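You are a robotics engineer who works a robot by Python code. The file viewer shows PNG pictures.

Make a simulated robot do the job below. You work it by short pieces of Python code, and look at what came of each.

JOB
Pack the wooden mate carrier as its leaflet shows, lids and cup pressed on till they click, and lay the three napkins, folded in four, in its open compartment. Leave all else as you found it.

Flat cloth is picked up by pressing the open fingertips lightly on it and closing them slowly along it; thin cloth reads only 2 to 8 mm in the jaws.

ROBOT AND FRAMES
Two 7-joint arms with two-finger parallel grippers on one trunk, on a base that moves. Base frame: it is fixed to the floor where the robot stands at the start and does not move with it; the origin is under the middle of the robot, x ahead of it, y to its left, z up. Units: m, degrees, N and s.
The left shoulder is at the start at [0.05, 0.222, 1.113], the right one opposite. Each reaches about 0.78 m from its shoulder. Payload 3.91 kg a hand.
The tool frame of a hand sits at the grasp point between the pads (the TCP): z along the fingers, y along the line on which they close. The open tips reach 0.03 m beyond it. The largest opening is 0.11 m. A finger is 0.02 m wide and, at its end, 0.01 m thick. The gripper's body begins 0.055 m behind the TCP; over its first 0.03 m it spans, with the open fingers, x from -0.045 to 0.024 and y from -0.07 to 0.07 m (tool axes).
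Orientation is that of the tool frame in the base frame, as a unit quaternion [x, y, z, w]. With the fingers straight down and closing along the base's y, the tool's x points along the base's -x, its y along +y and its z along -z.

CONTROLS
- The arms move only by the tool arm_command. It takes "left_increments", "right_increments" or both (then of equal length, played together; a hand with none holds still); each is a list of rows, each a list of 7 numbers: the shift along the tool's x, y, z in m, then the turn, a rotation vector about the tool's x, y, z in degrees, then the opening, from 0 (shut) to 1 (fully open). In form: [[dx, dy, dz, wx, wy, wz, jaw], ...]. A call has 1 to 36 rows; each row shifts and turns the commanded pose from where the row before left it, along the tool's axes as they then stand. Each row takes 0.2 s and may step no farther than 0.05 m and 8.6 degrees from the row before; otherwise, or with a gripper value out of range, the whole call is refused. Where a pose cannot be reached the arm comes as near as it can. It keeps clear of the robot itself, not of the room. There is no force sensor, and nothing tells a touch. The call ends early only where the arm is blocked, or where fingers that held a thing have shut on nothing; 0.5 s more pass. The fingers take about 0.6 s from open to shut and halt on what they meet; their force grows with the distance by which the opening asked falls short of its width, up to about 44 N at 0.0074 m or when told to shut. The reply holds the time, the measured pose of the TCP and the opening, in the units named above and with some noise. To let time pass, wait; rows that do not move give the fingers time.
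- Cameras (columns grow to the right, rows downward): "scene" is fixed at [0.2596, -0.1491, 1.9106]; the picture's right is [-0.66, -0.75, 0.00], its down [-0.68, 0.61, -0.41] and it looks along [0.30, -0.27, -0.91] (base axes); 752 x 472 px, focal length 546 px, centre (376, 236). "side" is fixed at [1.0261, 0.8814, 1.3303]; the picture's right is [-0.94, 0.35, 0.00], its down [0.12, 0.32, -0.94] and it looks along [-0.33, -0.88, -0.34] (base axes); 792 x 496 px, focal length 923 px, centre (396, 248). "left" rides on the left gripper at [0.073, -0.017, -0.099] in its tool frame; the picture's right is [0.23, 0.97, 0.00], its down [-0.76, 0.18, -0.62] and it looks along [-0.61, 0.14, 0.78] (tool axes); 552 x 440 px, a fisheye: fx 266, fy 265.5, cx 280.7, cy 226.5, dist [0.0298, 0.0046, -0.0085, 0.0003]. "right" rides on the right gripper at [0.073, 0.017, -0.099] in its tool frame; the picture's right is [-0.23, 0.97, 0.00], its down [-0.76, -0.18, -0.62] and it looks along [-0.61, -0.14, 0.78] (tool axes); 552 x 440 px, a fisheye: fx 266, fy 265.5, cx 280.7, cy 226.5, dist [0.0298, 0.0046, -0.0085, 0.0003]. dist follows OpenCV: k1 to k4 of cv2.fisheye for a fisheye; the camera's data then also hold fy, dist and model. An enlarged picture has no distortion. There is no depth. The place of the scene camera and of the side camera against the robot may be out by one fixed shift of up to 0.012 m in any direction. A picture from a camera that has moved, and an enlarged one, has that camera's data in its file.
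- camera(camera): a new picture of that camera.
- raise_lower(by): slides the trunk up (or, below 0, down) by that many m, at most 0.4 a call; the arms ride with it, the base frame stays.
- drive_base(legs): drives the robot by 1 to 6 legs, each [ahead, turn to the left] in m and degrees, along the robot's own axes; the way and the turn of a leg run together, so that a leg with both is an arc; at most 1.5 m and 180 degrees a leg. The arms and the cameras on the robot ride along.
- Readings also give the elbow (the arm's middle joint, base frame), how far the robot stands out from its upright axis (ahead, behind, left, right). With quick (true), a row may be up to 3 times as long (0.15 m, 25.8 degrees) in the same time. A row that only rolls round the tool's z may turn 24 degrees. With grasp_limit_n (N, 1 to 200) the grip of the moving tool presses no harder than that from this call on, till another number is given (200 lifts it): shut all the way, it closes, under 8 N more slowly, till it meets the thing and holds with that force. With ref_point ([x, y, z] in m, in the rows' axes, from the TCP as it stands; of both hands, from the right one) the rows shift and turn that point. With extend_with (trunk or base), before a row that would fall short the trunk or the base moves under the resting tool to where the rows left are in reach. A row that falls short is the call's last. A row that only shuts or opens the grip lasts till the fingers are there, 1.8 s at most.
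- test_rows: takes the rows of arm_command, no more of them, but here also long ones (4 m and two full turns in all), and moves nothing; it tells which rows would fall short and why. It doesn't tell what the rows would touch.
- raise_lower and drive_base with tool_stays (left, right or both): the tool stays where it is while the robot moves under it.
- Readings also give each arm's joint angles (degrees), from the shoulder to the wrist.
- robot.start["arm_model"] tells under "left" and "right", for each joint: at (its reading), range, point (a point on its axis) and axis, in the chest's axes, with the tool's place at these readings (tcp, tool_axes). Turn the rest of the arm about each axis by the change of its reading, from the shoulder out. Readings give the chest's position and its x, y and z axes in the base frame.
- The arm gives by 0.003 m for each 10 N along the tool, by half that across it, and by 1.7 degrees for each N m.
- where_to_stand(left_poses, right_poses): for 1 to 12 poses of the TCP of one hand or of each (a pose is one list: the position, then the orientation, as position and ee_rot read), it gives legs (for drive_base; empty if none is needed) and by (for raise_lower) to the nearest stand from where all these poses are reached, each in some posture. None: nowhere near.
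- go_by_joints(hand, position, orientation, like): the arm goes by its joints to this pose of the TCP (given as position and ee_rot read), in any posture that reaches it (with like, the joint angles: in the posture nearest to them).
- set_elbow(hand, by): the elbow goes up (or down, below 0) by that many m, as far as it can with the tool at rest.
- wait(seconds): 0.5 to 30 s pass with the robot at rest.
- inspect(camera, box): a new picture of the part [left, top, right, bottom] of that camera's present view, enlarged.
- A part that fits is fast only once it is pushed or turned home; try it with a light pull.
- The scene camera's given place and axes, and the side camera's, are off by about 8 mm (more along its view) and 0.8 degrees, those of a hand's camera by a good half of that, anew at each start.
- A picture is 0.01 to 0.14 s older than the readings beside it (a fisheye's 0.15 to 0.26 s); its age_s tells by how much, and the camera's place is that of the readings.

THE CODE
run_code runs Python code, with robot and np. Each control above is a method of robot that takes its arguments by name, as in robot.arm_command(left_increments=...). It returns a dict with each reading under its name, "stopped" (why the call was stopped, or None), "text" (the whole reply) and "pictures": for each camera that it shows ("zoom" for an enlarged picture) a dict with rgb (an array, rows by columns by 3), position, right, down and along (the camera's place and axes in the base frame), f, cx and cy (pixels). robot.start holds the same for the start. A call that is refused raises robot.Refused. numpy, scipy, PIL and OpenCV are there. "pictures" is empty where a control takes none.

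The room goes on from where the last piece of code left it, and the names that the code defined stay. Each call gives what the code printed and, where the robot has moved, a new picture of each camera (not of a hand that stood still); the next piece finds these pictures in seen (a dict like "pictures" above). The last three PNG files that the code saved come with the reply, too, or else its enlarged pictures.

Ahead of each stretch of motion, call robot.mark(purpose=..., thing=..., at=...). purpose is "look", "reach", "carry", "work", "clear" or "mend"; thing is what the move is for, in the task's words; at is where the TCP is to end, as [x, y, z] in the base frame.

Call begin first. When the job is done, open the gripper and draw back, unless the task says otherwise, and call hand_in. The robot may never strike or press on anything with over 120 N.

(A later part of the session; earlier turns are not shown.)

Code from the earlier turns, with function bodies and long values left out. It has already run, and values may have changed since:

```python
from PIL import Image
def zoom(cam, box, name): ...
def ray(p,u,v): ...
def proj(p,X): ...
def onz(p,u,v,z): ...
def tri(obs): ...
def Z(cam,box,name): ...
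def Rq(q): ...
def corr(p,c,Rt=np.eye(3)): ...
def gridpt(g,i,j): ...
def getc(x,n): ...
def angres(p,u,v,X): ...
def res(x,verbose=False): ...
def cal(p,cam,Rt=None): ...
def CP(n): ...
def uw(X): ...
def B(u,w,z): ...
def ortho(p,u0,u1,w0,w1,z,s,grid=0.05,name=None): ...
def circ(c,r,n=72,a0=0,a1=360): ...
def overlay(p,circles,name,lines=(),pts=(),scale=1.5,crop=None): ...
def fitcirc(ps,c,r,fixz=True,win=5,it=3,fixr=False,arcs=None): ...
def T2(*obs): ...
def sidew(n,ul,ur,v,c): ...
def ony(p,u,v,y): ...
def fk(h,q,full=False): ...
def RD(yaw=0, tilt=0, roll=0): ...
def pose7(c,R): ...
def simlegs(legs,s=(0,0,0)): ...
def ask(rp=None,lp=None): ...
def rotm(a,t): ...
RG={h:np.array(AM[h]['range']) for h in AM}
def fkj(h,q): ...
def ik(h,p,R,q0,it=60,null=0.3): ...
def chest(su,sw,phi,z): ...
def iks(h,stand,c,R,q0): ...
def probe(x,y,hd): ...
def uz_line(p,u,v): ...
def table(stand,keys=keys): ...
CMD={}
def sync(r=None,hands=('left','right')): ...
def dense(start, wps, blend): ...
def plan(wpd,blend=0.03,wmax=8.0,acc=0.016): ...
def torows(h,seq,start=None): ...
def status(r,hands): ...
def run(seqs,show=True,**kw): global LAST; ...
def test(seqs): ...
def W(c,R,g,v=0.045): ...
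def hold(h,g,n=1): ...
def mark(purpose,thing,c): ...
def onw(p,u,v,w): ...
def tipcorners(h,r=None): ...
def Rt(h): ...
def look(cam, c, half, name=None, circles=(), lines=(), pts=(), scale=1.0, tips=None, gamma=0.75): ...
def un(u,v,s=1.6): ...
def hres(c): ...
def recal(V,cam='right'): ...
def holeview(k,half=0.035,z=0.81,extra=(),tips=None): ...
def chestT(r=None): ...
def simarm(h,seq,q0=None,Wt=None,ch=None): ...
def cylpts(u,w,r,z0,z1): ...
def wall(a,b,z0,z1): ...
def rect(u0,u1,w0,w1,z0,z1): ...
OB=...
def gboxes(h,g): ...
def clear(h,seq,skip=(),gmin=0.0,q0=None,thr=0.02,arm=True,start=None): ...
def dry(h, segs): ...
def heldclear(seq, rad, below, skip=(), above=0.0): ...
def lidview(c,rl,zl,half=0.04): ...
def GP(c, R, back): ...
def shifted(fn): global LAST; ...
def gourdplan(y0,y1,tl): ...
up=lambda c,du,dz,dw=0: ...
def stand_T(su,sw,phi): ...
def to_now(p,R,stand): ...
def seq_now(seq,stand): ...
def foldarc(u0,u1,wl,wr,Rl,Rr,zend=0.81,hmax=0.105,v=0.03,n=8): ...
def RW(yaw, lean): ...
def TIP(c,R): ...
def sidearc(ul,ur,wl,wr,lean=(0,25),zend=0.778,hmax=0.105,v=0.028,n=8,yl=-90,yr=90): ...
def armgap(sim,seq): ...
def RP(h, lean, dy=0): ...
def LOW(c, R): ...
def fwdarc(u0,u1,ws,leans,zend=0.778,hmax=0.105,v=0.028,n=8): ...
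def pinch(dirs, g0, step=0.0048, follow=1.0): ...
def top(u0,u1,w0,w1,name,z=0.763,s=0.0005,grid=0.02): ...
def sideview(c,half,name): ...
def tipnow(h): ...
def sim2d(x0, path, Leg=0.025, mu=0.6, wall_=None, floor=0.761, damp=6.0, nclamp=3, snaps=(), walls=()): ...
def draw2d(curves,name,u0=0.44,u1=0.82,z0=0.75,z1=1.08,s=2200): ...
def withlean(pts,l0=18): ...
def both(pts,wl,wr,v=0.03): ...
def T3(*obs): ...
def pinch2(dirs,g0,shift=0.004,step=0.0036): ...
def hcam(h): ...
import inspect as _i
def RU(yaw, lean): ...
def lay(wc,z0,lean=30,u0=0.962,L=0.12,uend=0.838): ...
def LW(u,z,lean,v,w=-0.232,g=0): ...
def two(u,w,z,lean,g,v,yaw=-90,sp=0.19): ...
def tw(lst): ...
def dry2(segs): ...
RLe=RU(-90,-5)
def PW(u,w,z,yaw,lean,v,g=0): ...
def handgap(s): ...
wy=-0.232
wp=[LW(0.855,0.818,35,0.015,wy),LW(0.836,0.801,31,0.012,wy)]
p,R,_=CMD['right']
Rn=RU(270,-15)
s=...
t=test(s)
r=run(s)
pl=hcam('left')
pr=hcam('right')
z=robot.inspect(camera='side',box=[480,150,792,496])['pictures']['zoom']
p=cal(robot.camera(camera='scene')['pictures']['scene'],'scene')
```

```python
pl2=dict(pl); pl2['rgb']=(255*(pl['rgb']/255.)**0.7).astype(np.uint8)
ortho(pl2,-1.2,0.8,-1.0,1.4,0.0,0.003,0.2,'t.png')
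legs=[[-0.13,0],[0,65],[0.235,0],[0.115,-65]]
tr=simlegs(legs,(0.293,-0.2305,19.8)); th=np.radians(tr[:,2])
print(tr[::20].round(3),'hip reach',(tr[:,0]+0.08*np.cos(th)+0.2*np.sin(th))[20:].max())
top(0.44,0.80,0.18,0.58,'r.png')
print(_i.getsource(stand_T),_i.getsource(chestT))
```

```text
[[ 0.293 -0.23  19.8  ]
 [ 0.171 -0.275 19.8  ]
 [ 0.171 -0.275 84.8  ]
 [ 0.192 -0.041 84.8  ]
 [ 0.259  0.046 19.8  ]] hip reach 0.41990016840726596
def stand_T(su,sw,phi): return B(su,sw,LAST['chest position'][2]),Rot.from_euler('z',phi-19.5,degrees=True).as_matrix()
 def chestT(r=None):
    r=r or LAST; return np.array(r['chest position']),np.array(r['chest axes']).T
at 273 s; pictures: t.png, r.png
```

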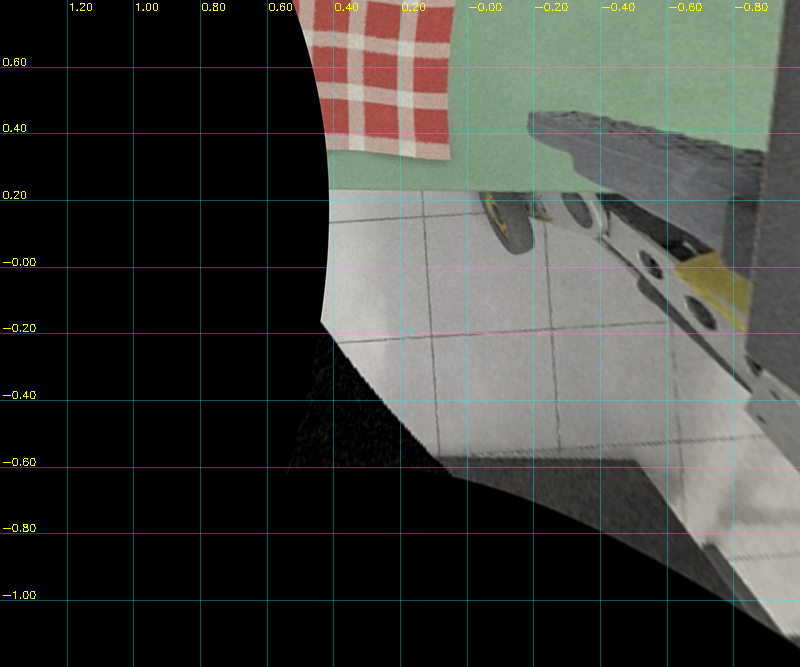

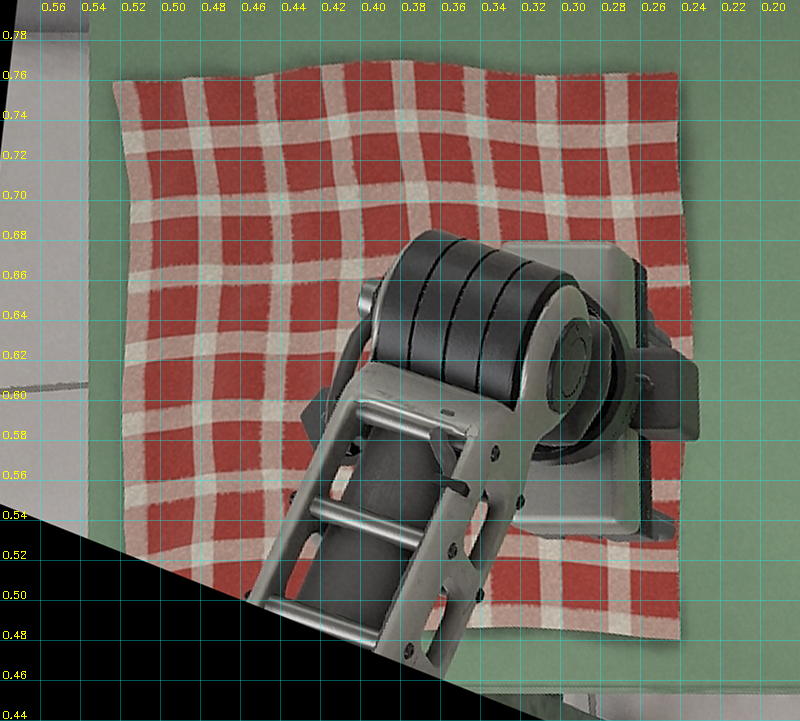

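```python
st=(0.259,0.046,19.8)
rc=(0.6225,0.376)
keysR=[two(*rc,0.80,0,0.052,0.04),two(*rc,0.7573,0,0.052,0.02),two(0.63,0.37,0.875,5,0,0.02),two(0.77,0.22,0.895,30,0,0.02),two(0.60,0.22,0.772,34,0,0.02)]
wpn={h:[(*to_now(k[h][0],k[h][1],st),k[h][2],0.045) for k in keysR] for h in ('left','right')}
Rq_=RD(2); ex=[W(TIP((0.645,0.22,0.76),Rq_),Rq_,0.07),PW(0.646,0.22,0.885,359,1,0.04),PW(0.72,0.0,0.955,322,14,0.04),PW(0.85,-0.228,0.962,272,28,0.04),LW(1.03,0.9,50,0.04),LW(0.84,0.81,31,0.04)]
wpn['right']+=[(*to_now(k[0],k[1],st),k[2],0.045) for k in ex]
kl=W(TIP((0.555,0.43,0.866),RLe),RLe,0.07); wpn['left']+=[(*to_now(kl[0],kl[1],st),kl[2],0.045)]*0
s2=plan({'right':wpn['right']},blend=0.03); s1=plan({'left':wpn['left']},blend=0.03)
for h,s_ in (('right',s2),('left',s1)):
    o=simarm(h,s_[h]); Q=np.array([x[0] for x in o]); print(h,np.minimum(Q-RG[h][:,0],RG[h][:,1]-Q).min(0).round(),max(x[2] for x in o))
t1=test(s1)
s2=plan({'right':wpn['right'][3:]},blend=0.03); t2=test(s2)
```

```text
right [64. 16. 28. 22. 14. 18. 87.] 1.8879584484234984e-05
left [88. 56. 45. 26. 82. 42. 99.] 4.490222521185082e-06
18 rows: every row is in reach
45 rows: every row is in reach
at 273 s; pictures: scene, side
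```

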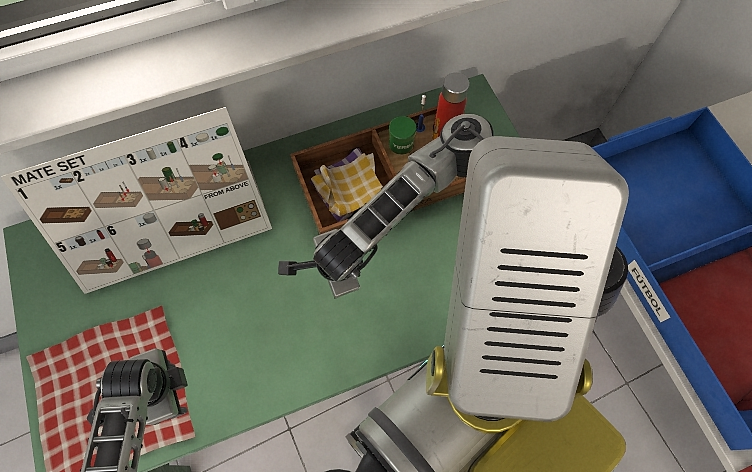

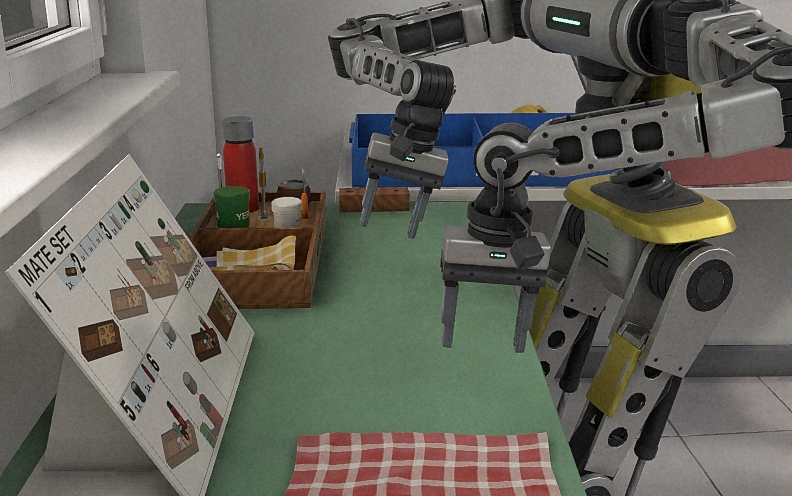

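```python
mark('reach','red napkin',(0.6225,0.281,0.83))
r=robot.drive_base(legs=legs); LAST=r; print(r['text']); sync()
cp,cR=chestT(); print(uw(cp),np.degrees(np.arctan2(cR[1,0],cR[0,0]))+19.5,tipnow('left'),tipnow('right'))
ps=look('side',tuple(tipnow('right')),0.1,'s.png',scale=1.3,tips='right')
pl=hcam('left'); pr=hcam('right')
ortho(pl,0.44,0.80,0.18,0.58,0.763,0.0005,0.02,'t.png')
```

```text
time_s: 281.8
left_position: [0.663, 0.3009, 0.8964]
left_ee_rot: [0.819, 0.572, 0.026, 0.035]
left_grip_width: 0.0701
left_joint angles: [79.9, 74.0, -95.9, 110.1, 80.2, -71.6, -72.2]
left_elbow: [0.414, 0.461, 1.156]
right_position: [0.6368, -0.0605, 0.9138]
right_ee_rot: [0.812, 0.569, 0.075, 0.108]
right_grip_width: 0.0607
right_joint angles: [76.7, 16.8, -92.6, 111.2, -117.9, 94.9, 24.1]
right_elbow: [0.594, -0.332, 1.109]
trunk travel left (down, up): [-0.418, 0.064]
robot x, y, heading: [0.2636, -0.0414, -0.6]
stands out: [0.46, 0.29, 0.57, 0.34]
chest position: [0.2622, -0.0413, 1.1762]
chest axes: [[1.0, -0.0047, 0.0001], [0.0047, 1.0, -0.0001], [-0.0001, 0.0001, 1.0]]
[0.2609 0.0486 1.1762] 19.230711819135472 [0.5271 0.505  0.8665] [0.6283 0.1554 0.8848]
at 282 s; pictures: scene, right, left, side, s.png, t.png
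```

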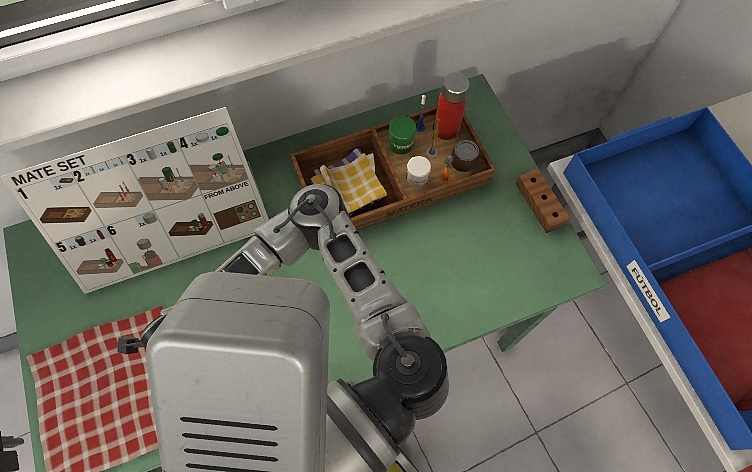

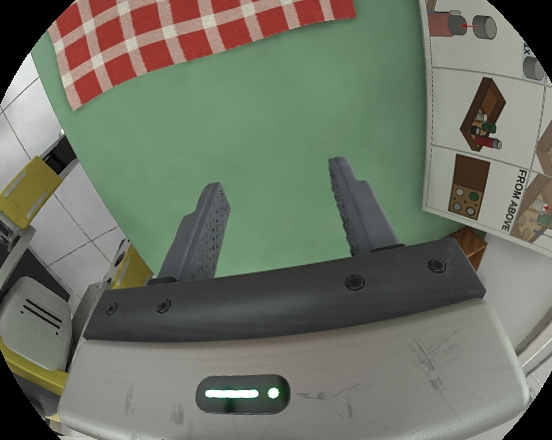

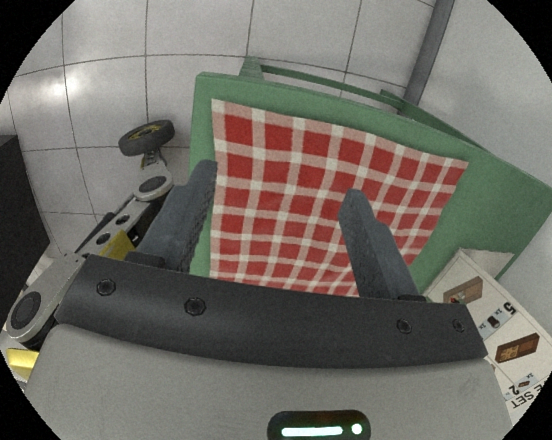

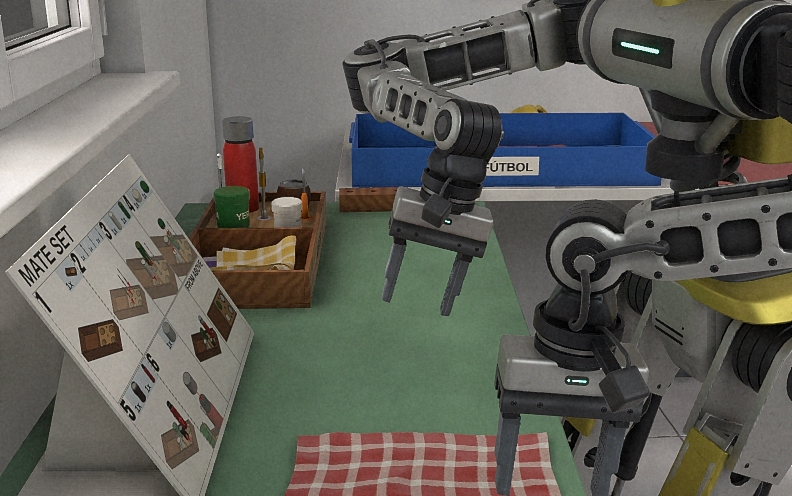

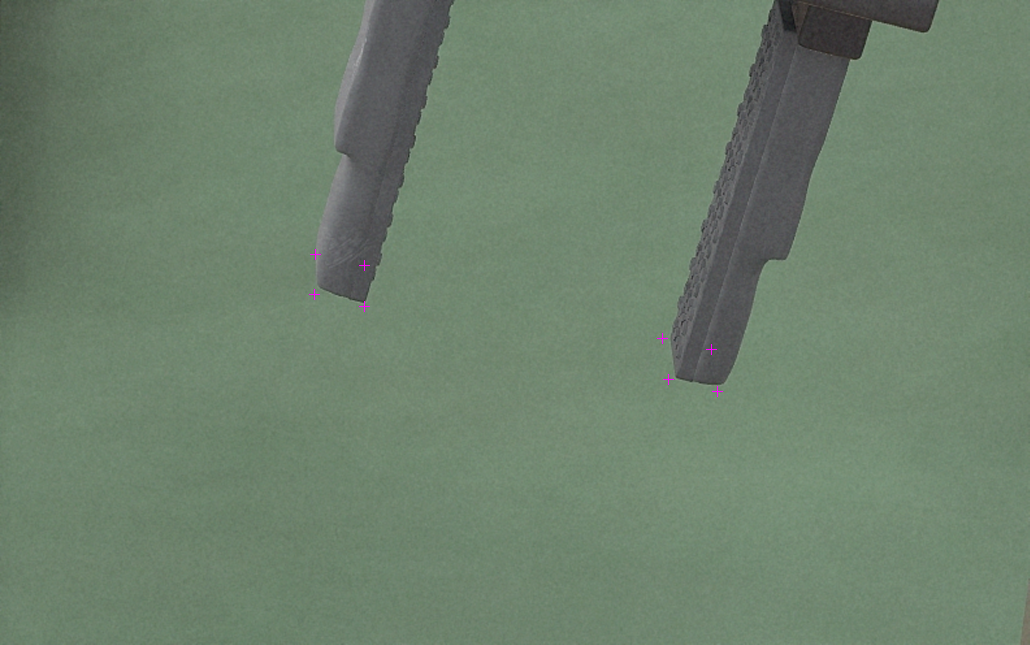

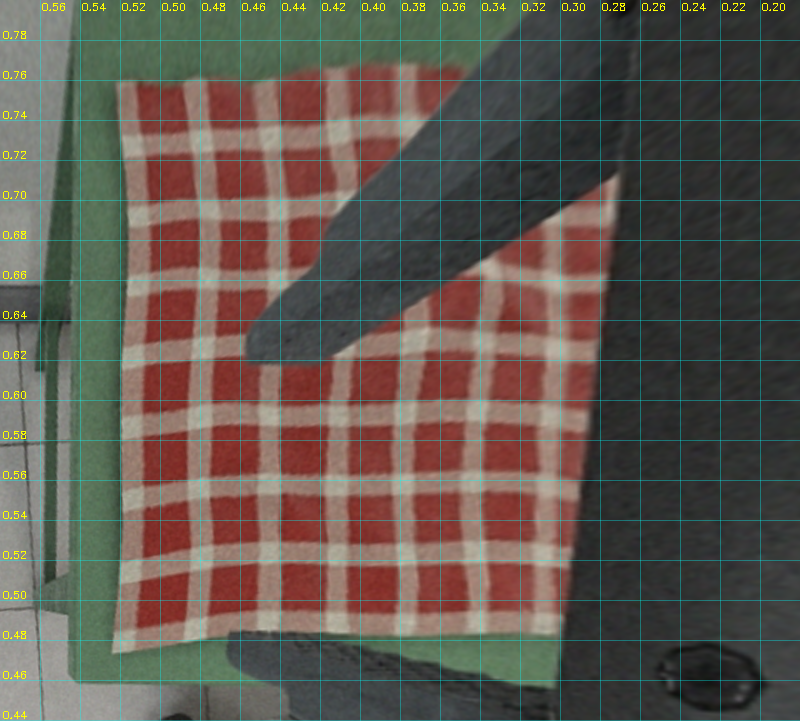

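```python
G=0.054; yy=-89.6
app=tw([two(*rc,0.805,0,G,0.04,yy),two(*rc,0.772,0,G,0.02,yy),two(*rc,0.7573,0,G,0.005,yy)])
s=plan(app,blend=0.03); print('gap',handgap(s)); t=test(s); assert 'every row is in reach' in t['text'] and handgap(s)>0.025
mark('reach','red napkin',tuple(uw(s['right'][-1][0])))
r=run(s)
pl=hcam('left'); pr=hcam('right')
Image.fromarray(np.hstack([pl['rgb'],pr['rgb']])).resize((1656,660)).save('h.png')
```

```text
gap 0.039000000000000104
11 rows: every row is in reach
left uwz [0.623  0.4704 0.7916] err mm [ 1.2 -0.6  4.3] rot err [-0.07 -0.09 -0.18] grip 0.0536 q [ 71.  46. -98.  79.  80. -66. -72.] elbow [0.37 0.53 1.1 ]
right uwz [0.623  0.2809 0.791 ] err mm [-0.2 -0.1  3.7] rot err [ 0.09 -0.07  0.14] grip 0.0546 q [  64.   -8.  -94.   60. -112.   78.    0.] elbow [0.61 0.   1.05]
t 284.7 chest [0.2604 0.0478 1.1766] stopped None
at 285 s; pictures: scene, right, left, side, h.png
```

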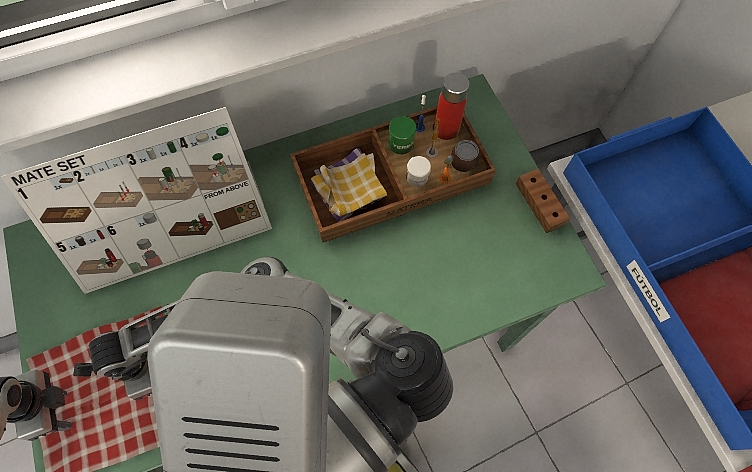

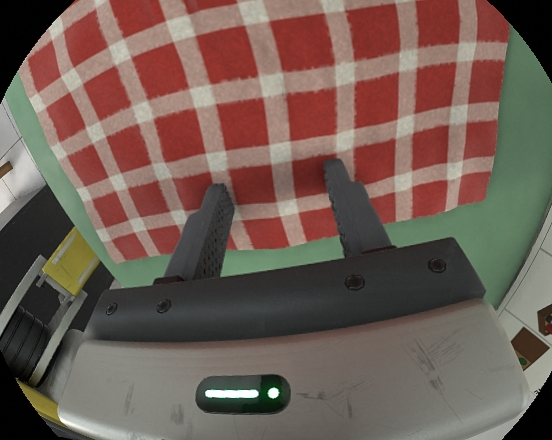

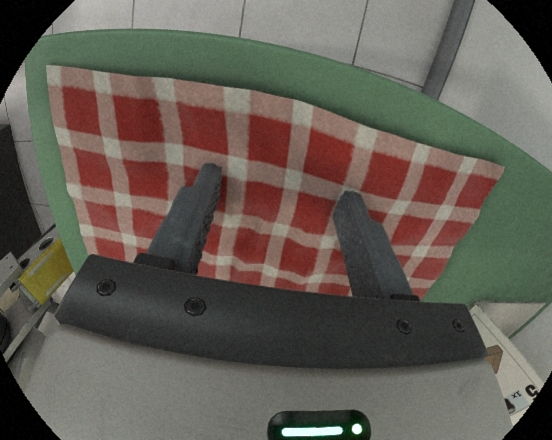

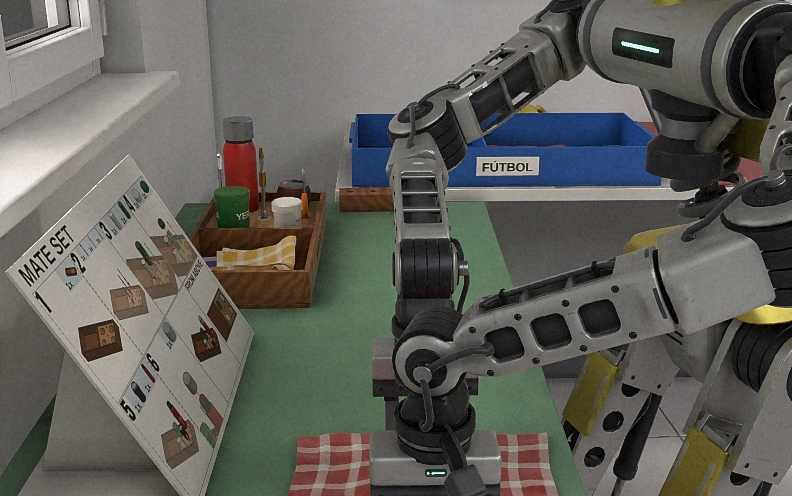

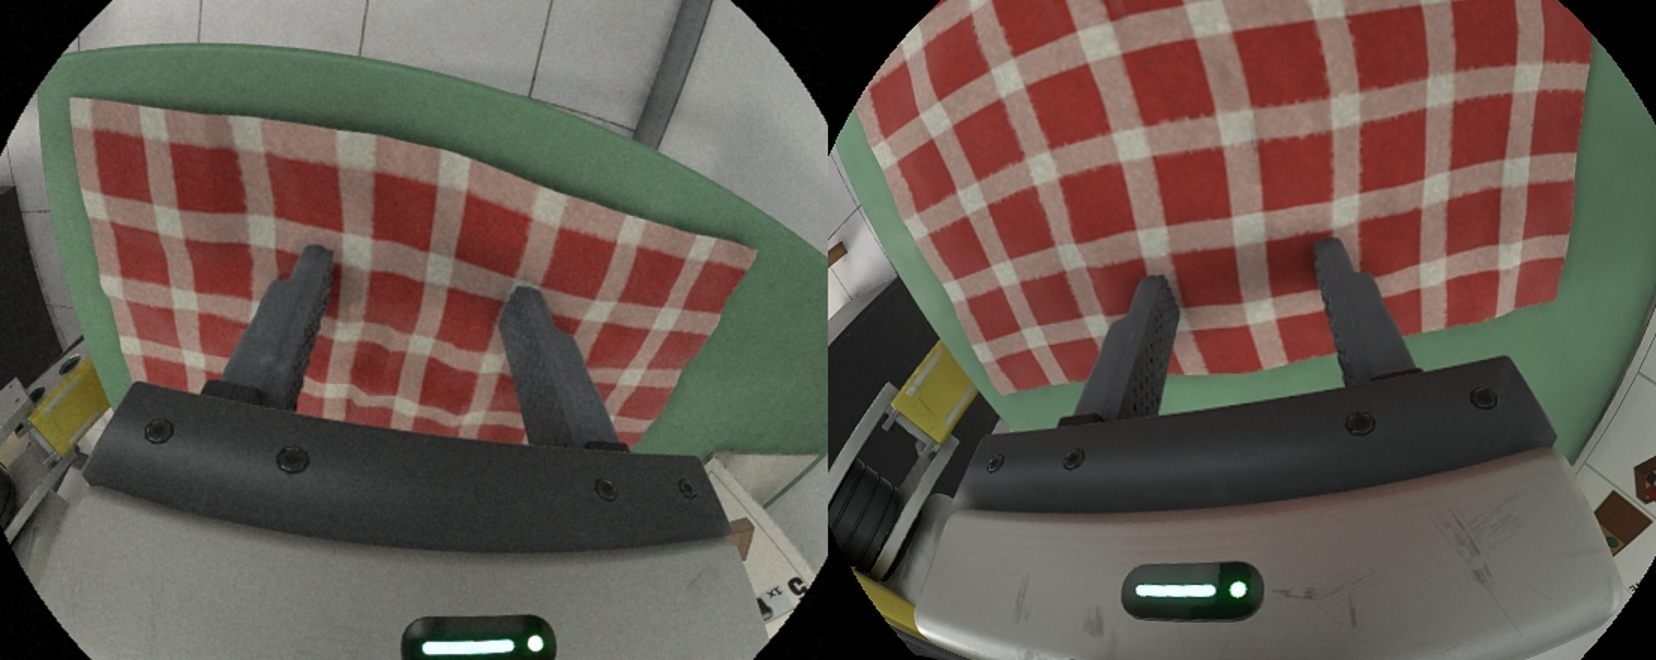

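```python
mark('work','red napkin',tuple(uw(CMD['right'][0])))
s={h:[(CMD[h][0],CMD[h][1],g/0.11) for g in (0.047,0.039,0.030,0.021,0.0125,0)] for h in ('left','right')}
r=run(s)
pl=hcam('left'); pr=hcam('right')
Image.fromarray(np.hstack([pl['rgb'],pr['rgb']])).resize((1656,660)).save('h.png')
top(0.76,1.0,-0.36,-0.10,'t.png',z=0.79,s=0.0003)
```

```text
left uwz [0.6229 0.4702 0.7916] err mm [ 1.  -0.8  4.3] rot err [-0.08 -0.51 -0.18] grip 0.0021 q [ 71.  46. -98.  80.  80. -66. -72.] elbow [0.37 0.53 1.1 ]
right uwz [0.6231 0.2815 0.791 ] err mm [-0.1  0.5  3.7] rot err [ 0.41 -0.01  0.14] grip 0.002 q [  64.   -8.  -94.   60. -112.   78.    0.] elbow [0.61 0.   1.05]
t 292.0 chest [0.2604 0.0479 1.1766] stopped None
at 292 s; pictures: scene, right, left, side, h.png, t.png
```

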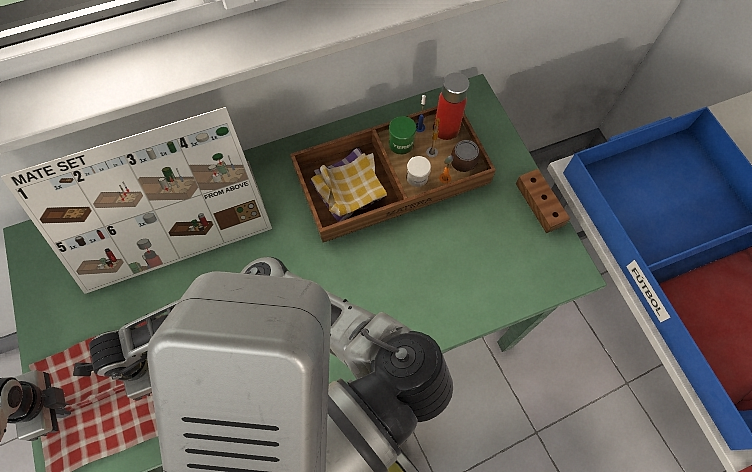

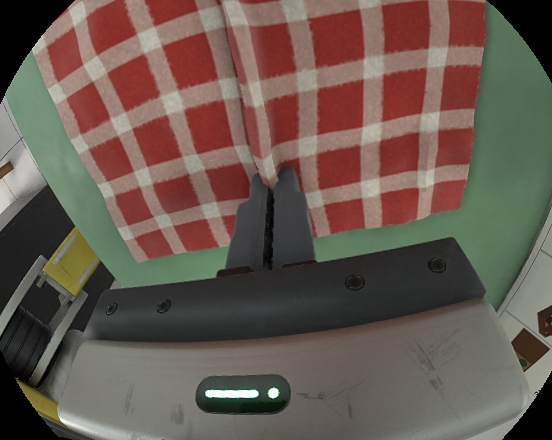

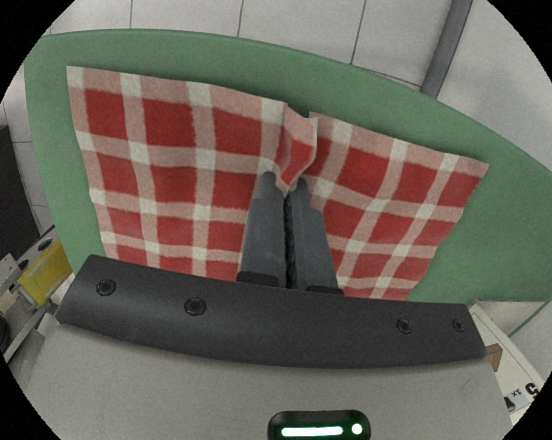

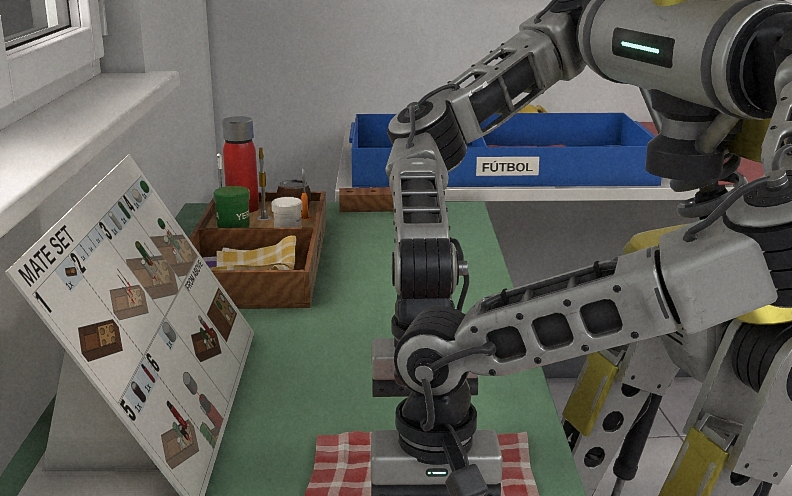

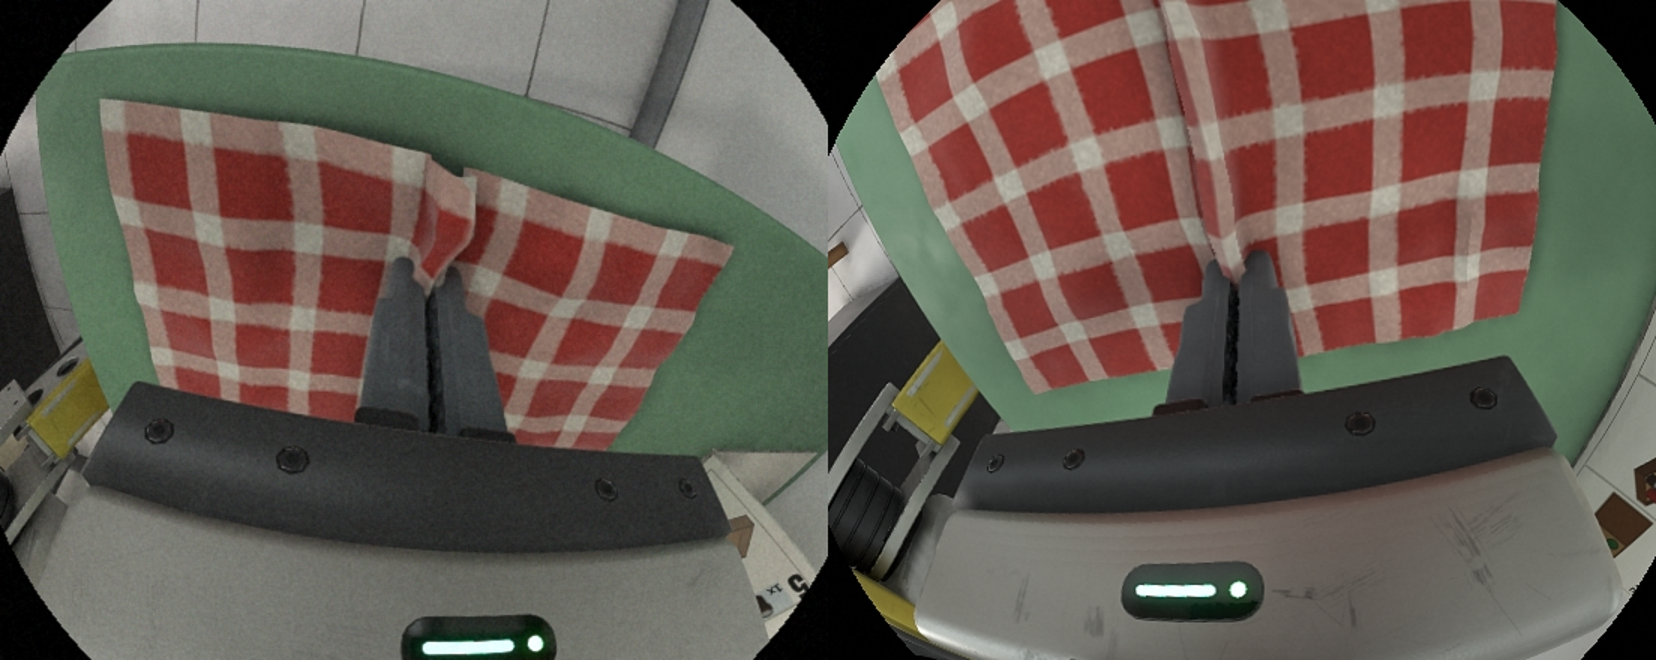

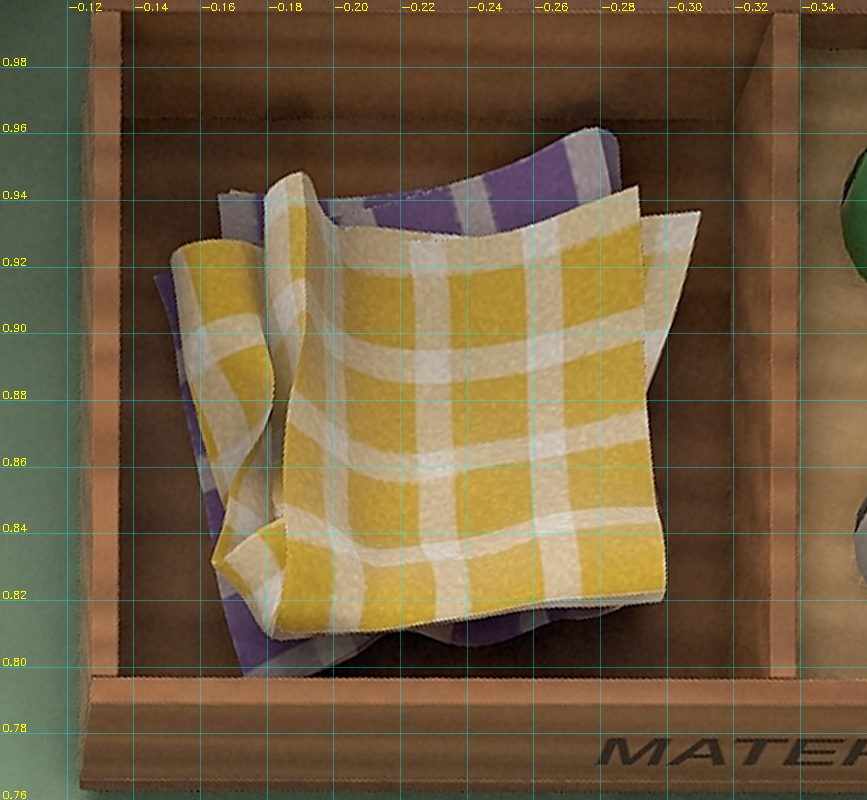

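```python
wr_=0.20
lift=tw([two(0.630,0.37,0.878,5,0,0.022,-89.7),two(0.69,0.28,0.908,18,0,0.03),two(0.77,wr_,0.897,30,0,0.025)])
s=plan(lift,blend=0.035); t=test(s); assert 'every row is in reach' in t['text']
clear('left',s['left'],thr=0.05); clear('right',s['right'],thr=0.05)
mark('work','red napkin',tuple(uw(s['right'][-1][0])))
r=run(s)
pl=hcam('left'); pr=hcam('right')
Image.fromarray(np.hstack([pl['rgb'],pr['rgb']])).resize((1656,660)).save('h.png')
ps=look('side',(0.75,0.25,0.84),0.17,'s.png',scale=1.3)
```

```text
15 rows: every row is in reach
  clear: {}
  arm: {} elbow z min 1.10 end [0.44 0.48 1.13] q [ 80.  29. -93.  92.  57. -62. -38.] margins [ 87.  52.  49.  44.  82.  40. 100.] maxerr 0.0000
  clear: {}
  arm: {} elbow z min 1.05 end [ 0.67 -0.18  1.13] q [  82.   29.  -97.  106. -130.   86.   10.] margins [ 88.  15.  50.  38.  34.  23. 159.] maxerr 0.0000
left uwz [0.7547 0.2943 0.9234] err mm [-0.3 -0.7  0.4] rot err [-0.19 -0.08 -0.21] grip 0.0021 q [ 80.  29. -93.  92.  57. -62. -38.] elbow [0.44 0.48 1.13]
right uwz [0.7554 0.1047 0.9232] err mm [ 0.4 -0.3  0.2] rot err [-0.07  0.24  0.12] grip 0.002 q [  82.   30.  -97.  106. -130.   86.   10.] elbow [ 0.67 -0.18  1.14]
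t 295.6 chest [0.261  0.0486 1.1758] stopped None
at 296 s; pictures: scene, right, left, side, h.png, s.png
```

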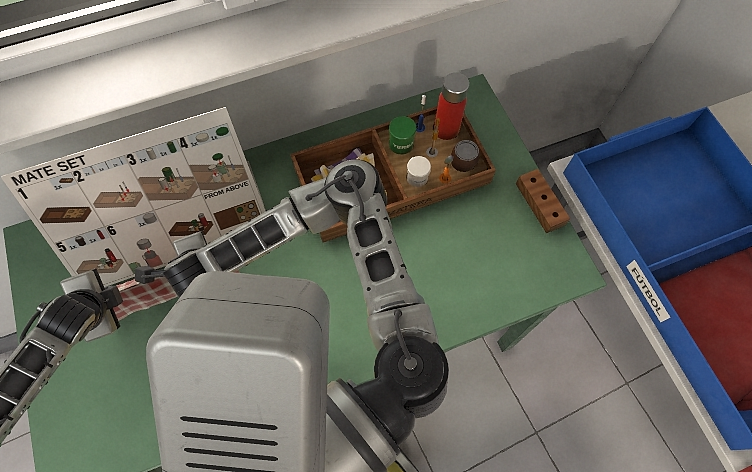

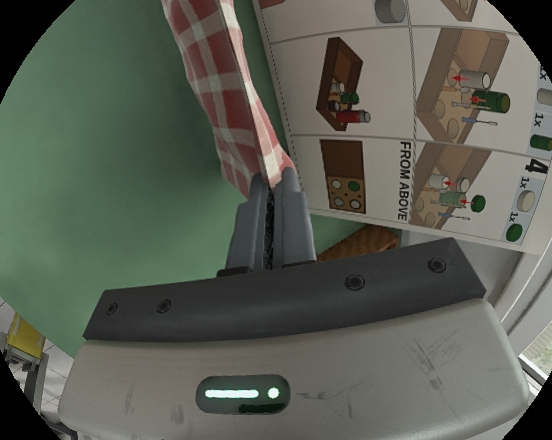

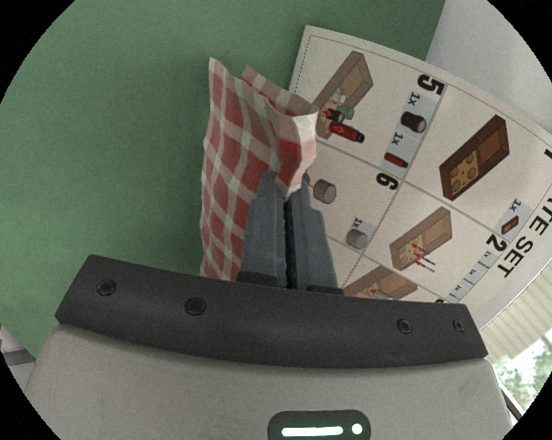

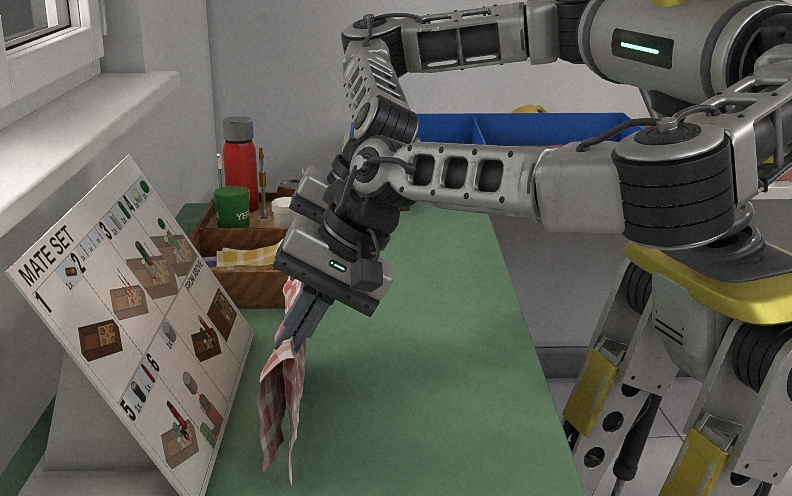

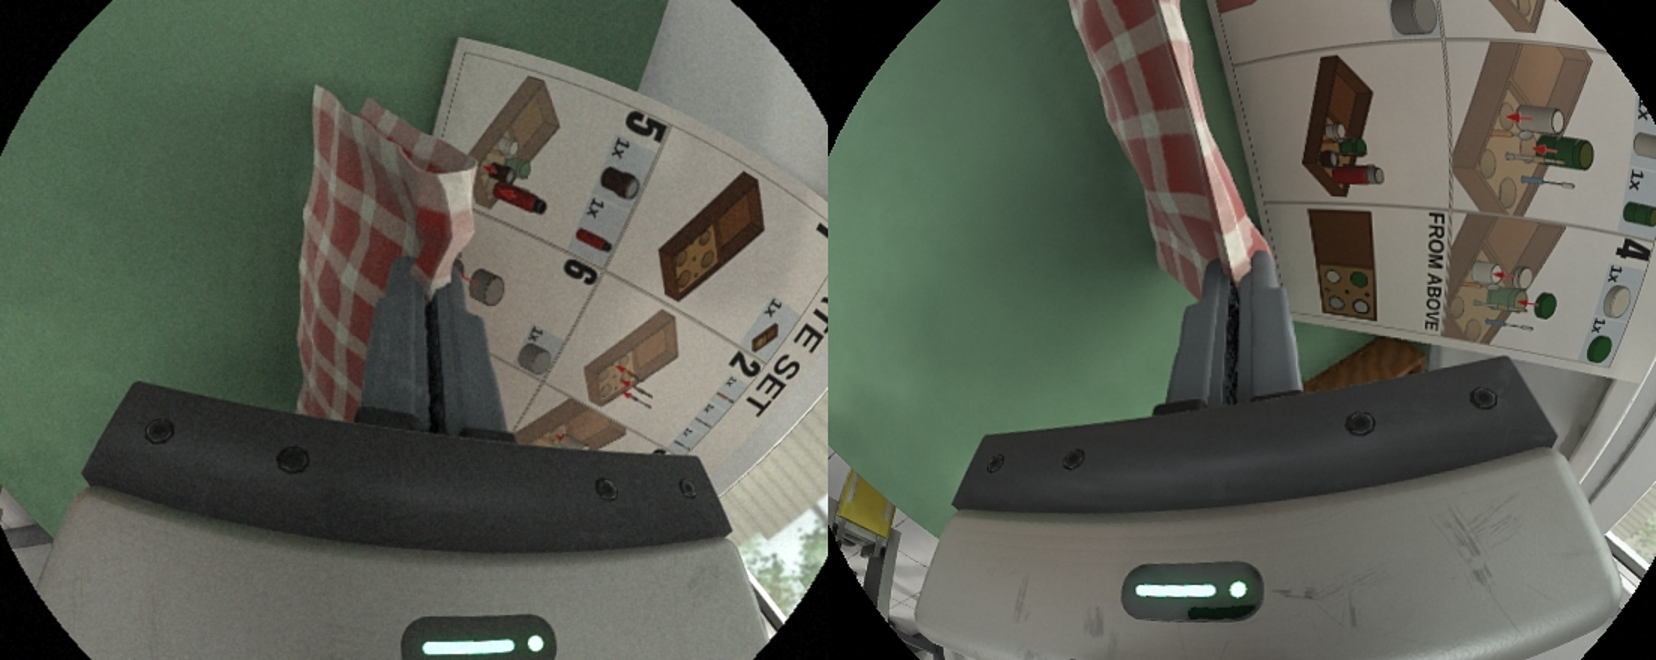

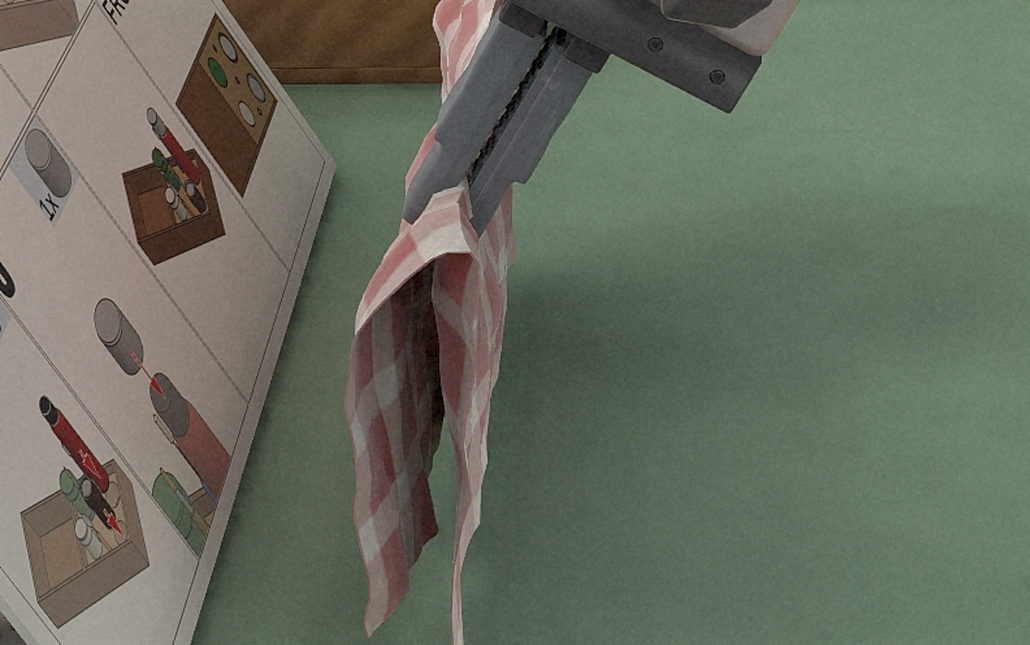

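```python
drag=tw([two(0.728,wr_,0.877,32,0,0.018),two(0.67,wr_,0.847,34,0,0.02),two(0.62,wr_,0.807,35,0,0.02),two(0.588,wr_,0.771,36,0,0.012)])
s=plan(drag,blend=0.03); t=test(s); assert 'every row is in reach' in t['text']
mark('work','red napkin',tuple(uw(s['right'][-1][0])))
r=run(s)
pl=hcam('left'); pr=hcam('right')
Image.fromarray(np.hstack([pl['rgb'],pr['rgb']])).resize((1656,660)).save('h.png')
ps=look('side',(0.64,0.22,0.79),0.15,'s.png',scale=1.3)
```

```text
15 rows: every row is in reach
left uwz [0.5699 0.2947 0.7959] err mm [-0.5 -0.3  0.6] rot err [-0.08  0.03 -0.3 ] grip 0.0021 q [  56.   49. -104.  122.   10.  -60.  -10.] elbow [0.33 0.53 1.05]
right uwz [0.5707 0.1047 0.7953] err mm [ 0.3 -0.3  0. ] rot err [ 0.18 -0.24  0.11] grip 0.002 q [  69.    9. -123.  116. -150.   98.   51.] elbow [ 0.65 -0.08  1.06]
t 300.2 chest [0.2611 0.0485 1.1759] stopped None
at 300 s; pictures: scene, right, left, side, h.png, s.png
```

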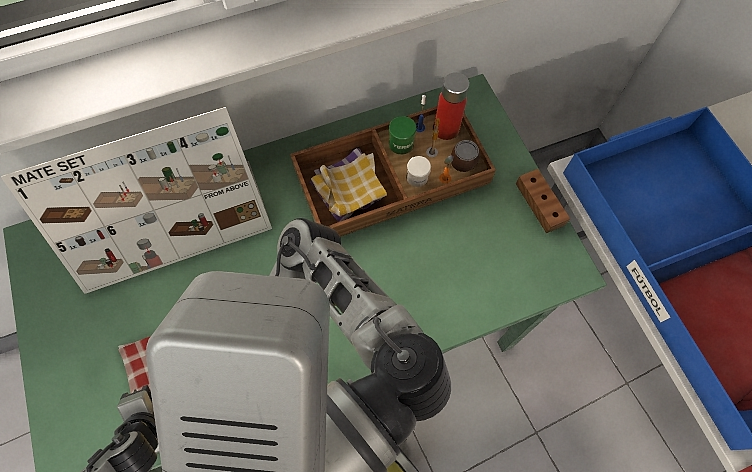

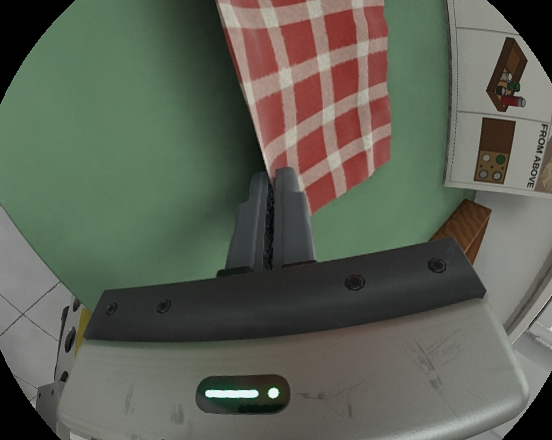

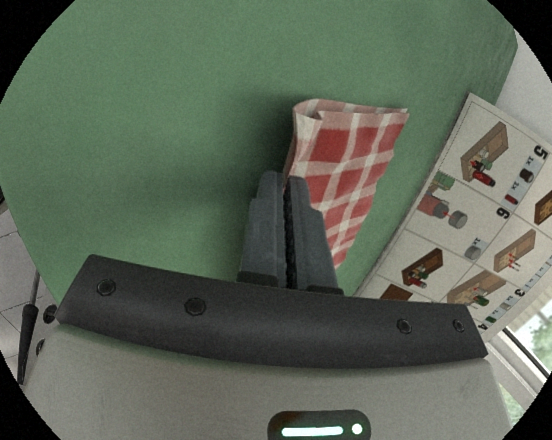

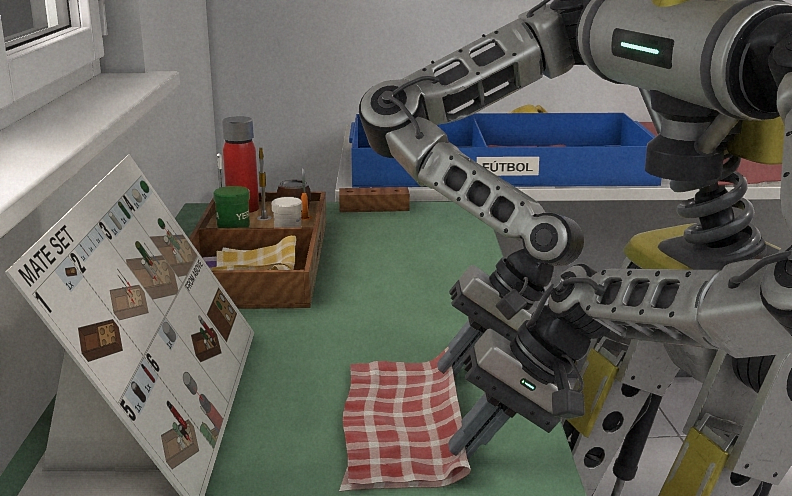

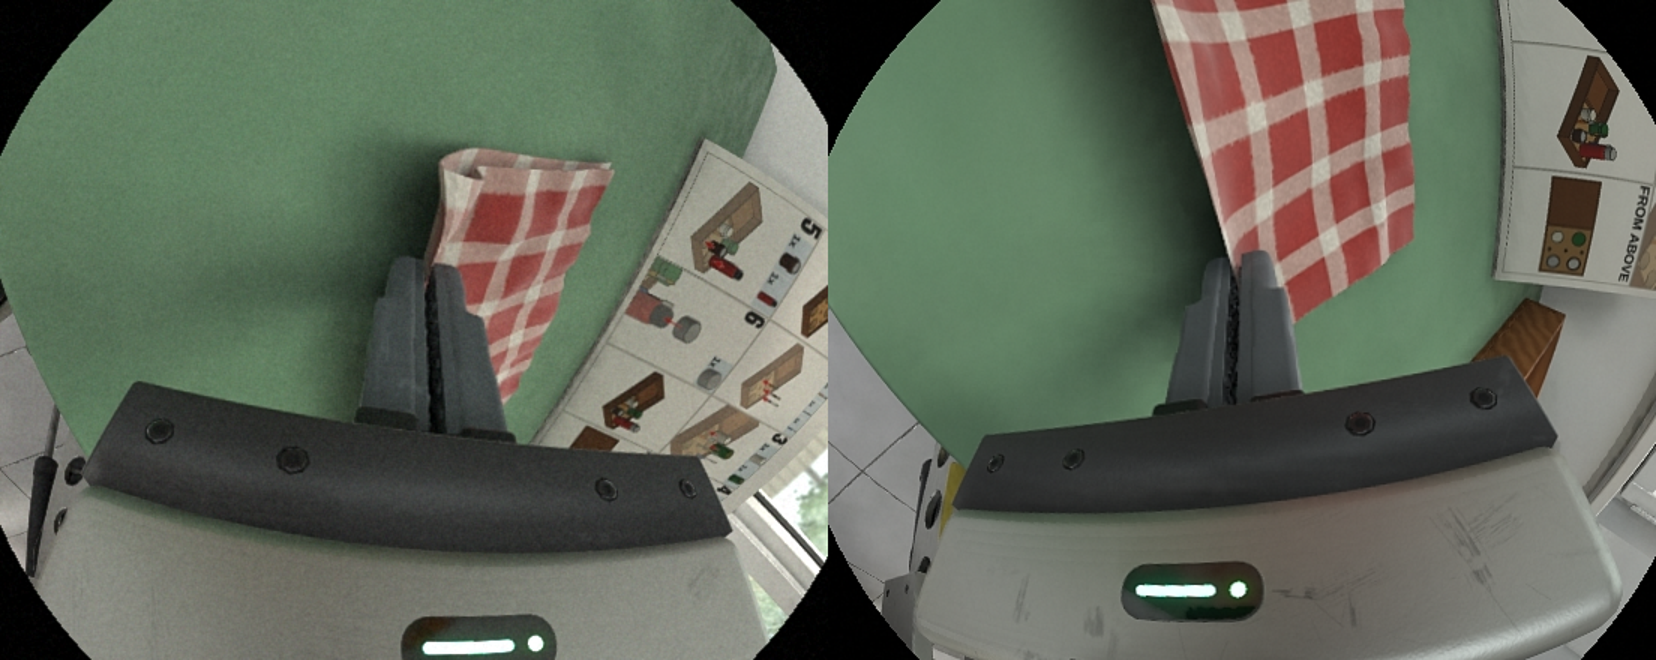

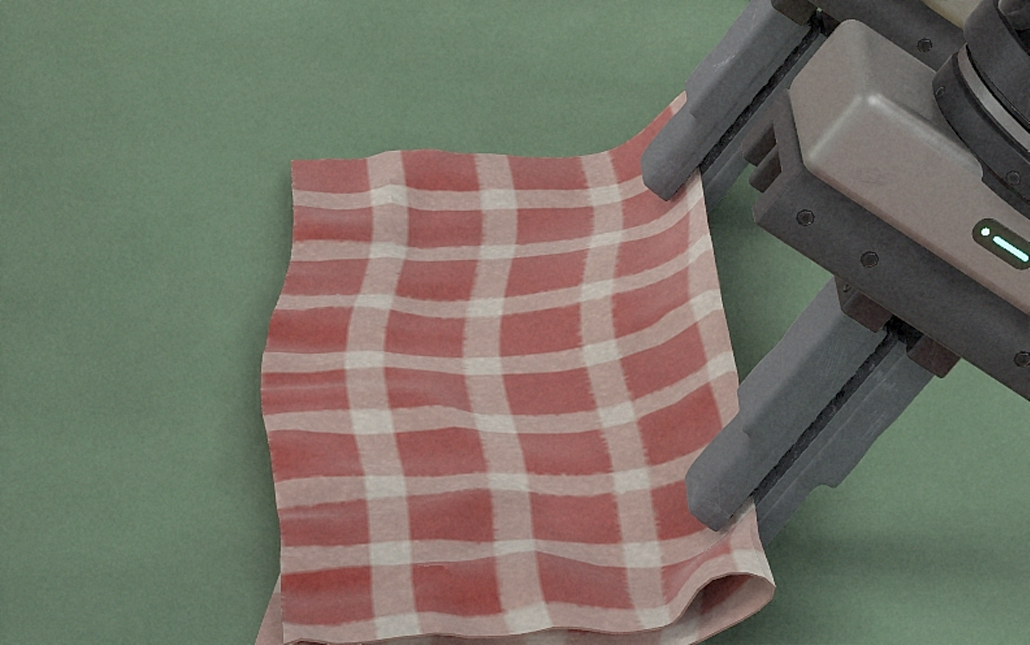

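```python
s=plan(tw([two(0.581,wr_,0.777,36,0.016,0.008),two(0.569,wr_,0.787,34,0.04,0.012),two(0.567,wr_,0.83,24,0.05,0.025)]),blend=0.008)
t=test(s); assert 'every row is in reach' in t['text']
mark('clear','red napkin',tuple(uw(s['right'][-1][0])))
r=run(s)
pl=hcam('left'); pr=hcam('right')
a=ortho(pl,0.52,0.76,0.02,0.38,0.764,0.0005,0.02,'a.png'); b=ortho(pr,0.52,0.76,0.02,0.38,0.764,0.0005,0.02,'b.png')
Image.fromarray(np.hstack([np.array(Image.open('a.png')),np.array(Image.open('b.png'))])).save('h.png')
ps=look('side',(0.64,0.24,0.77),0.19,'s.png',scale=1.3)
ortho(ps,0.52,0.76,0.02,0.38,0.764,0.0005,0.02,'t.png')
```

```text
6 rows: every row is in reach
left uwz [0.5546 0.2948 0.8579] err mm [-0.2 -0.2  0.5] rot err [ 0.12 -0.08 -0.2 ] grip 0.051 q [  68.   50. -100.  130.   38.  -70.  -19.] elbow [0.34 0.54 1.1 ]
right uwz [0.5549 0.1053 0.8578] err mm [0.1 0.3 0.4] rot err [ 0.06 -0.09  0.11] grip 0.0486 q [  76.   14. -112.  125. -133.   96.   46.] elbow [ 0.67 -0.1   1.1 ]
t 302.2 chest [0.2611 0.0485 1.1767] stopped None
at 302 s; pictures: scene, right, left, side, h.png, s.png, t.png
```

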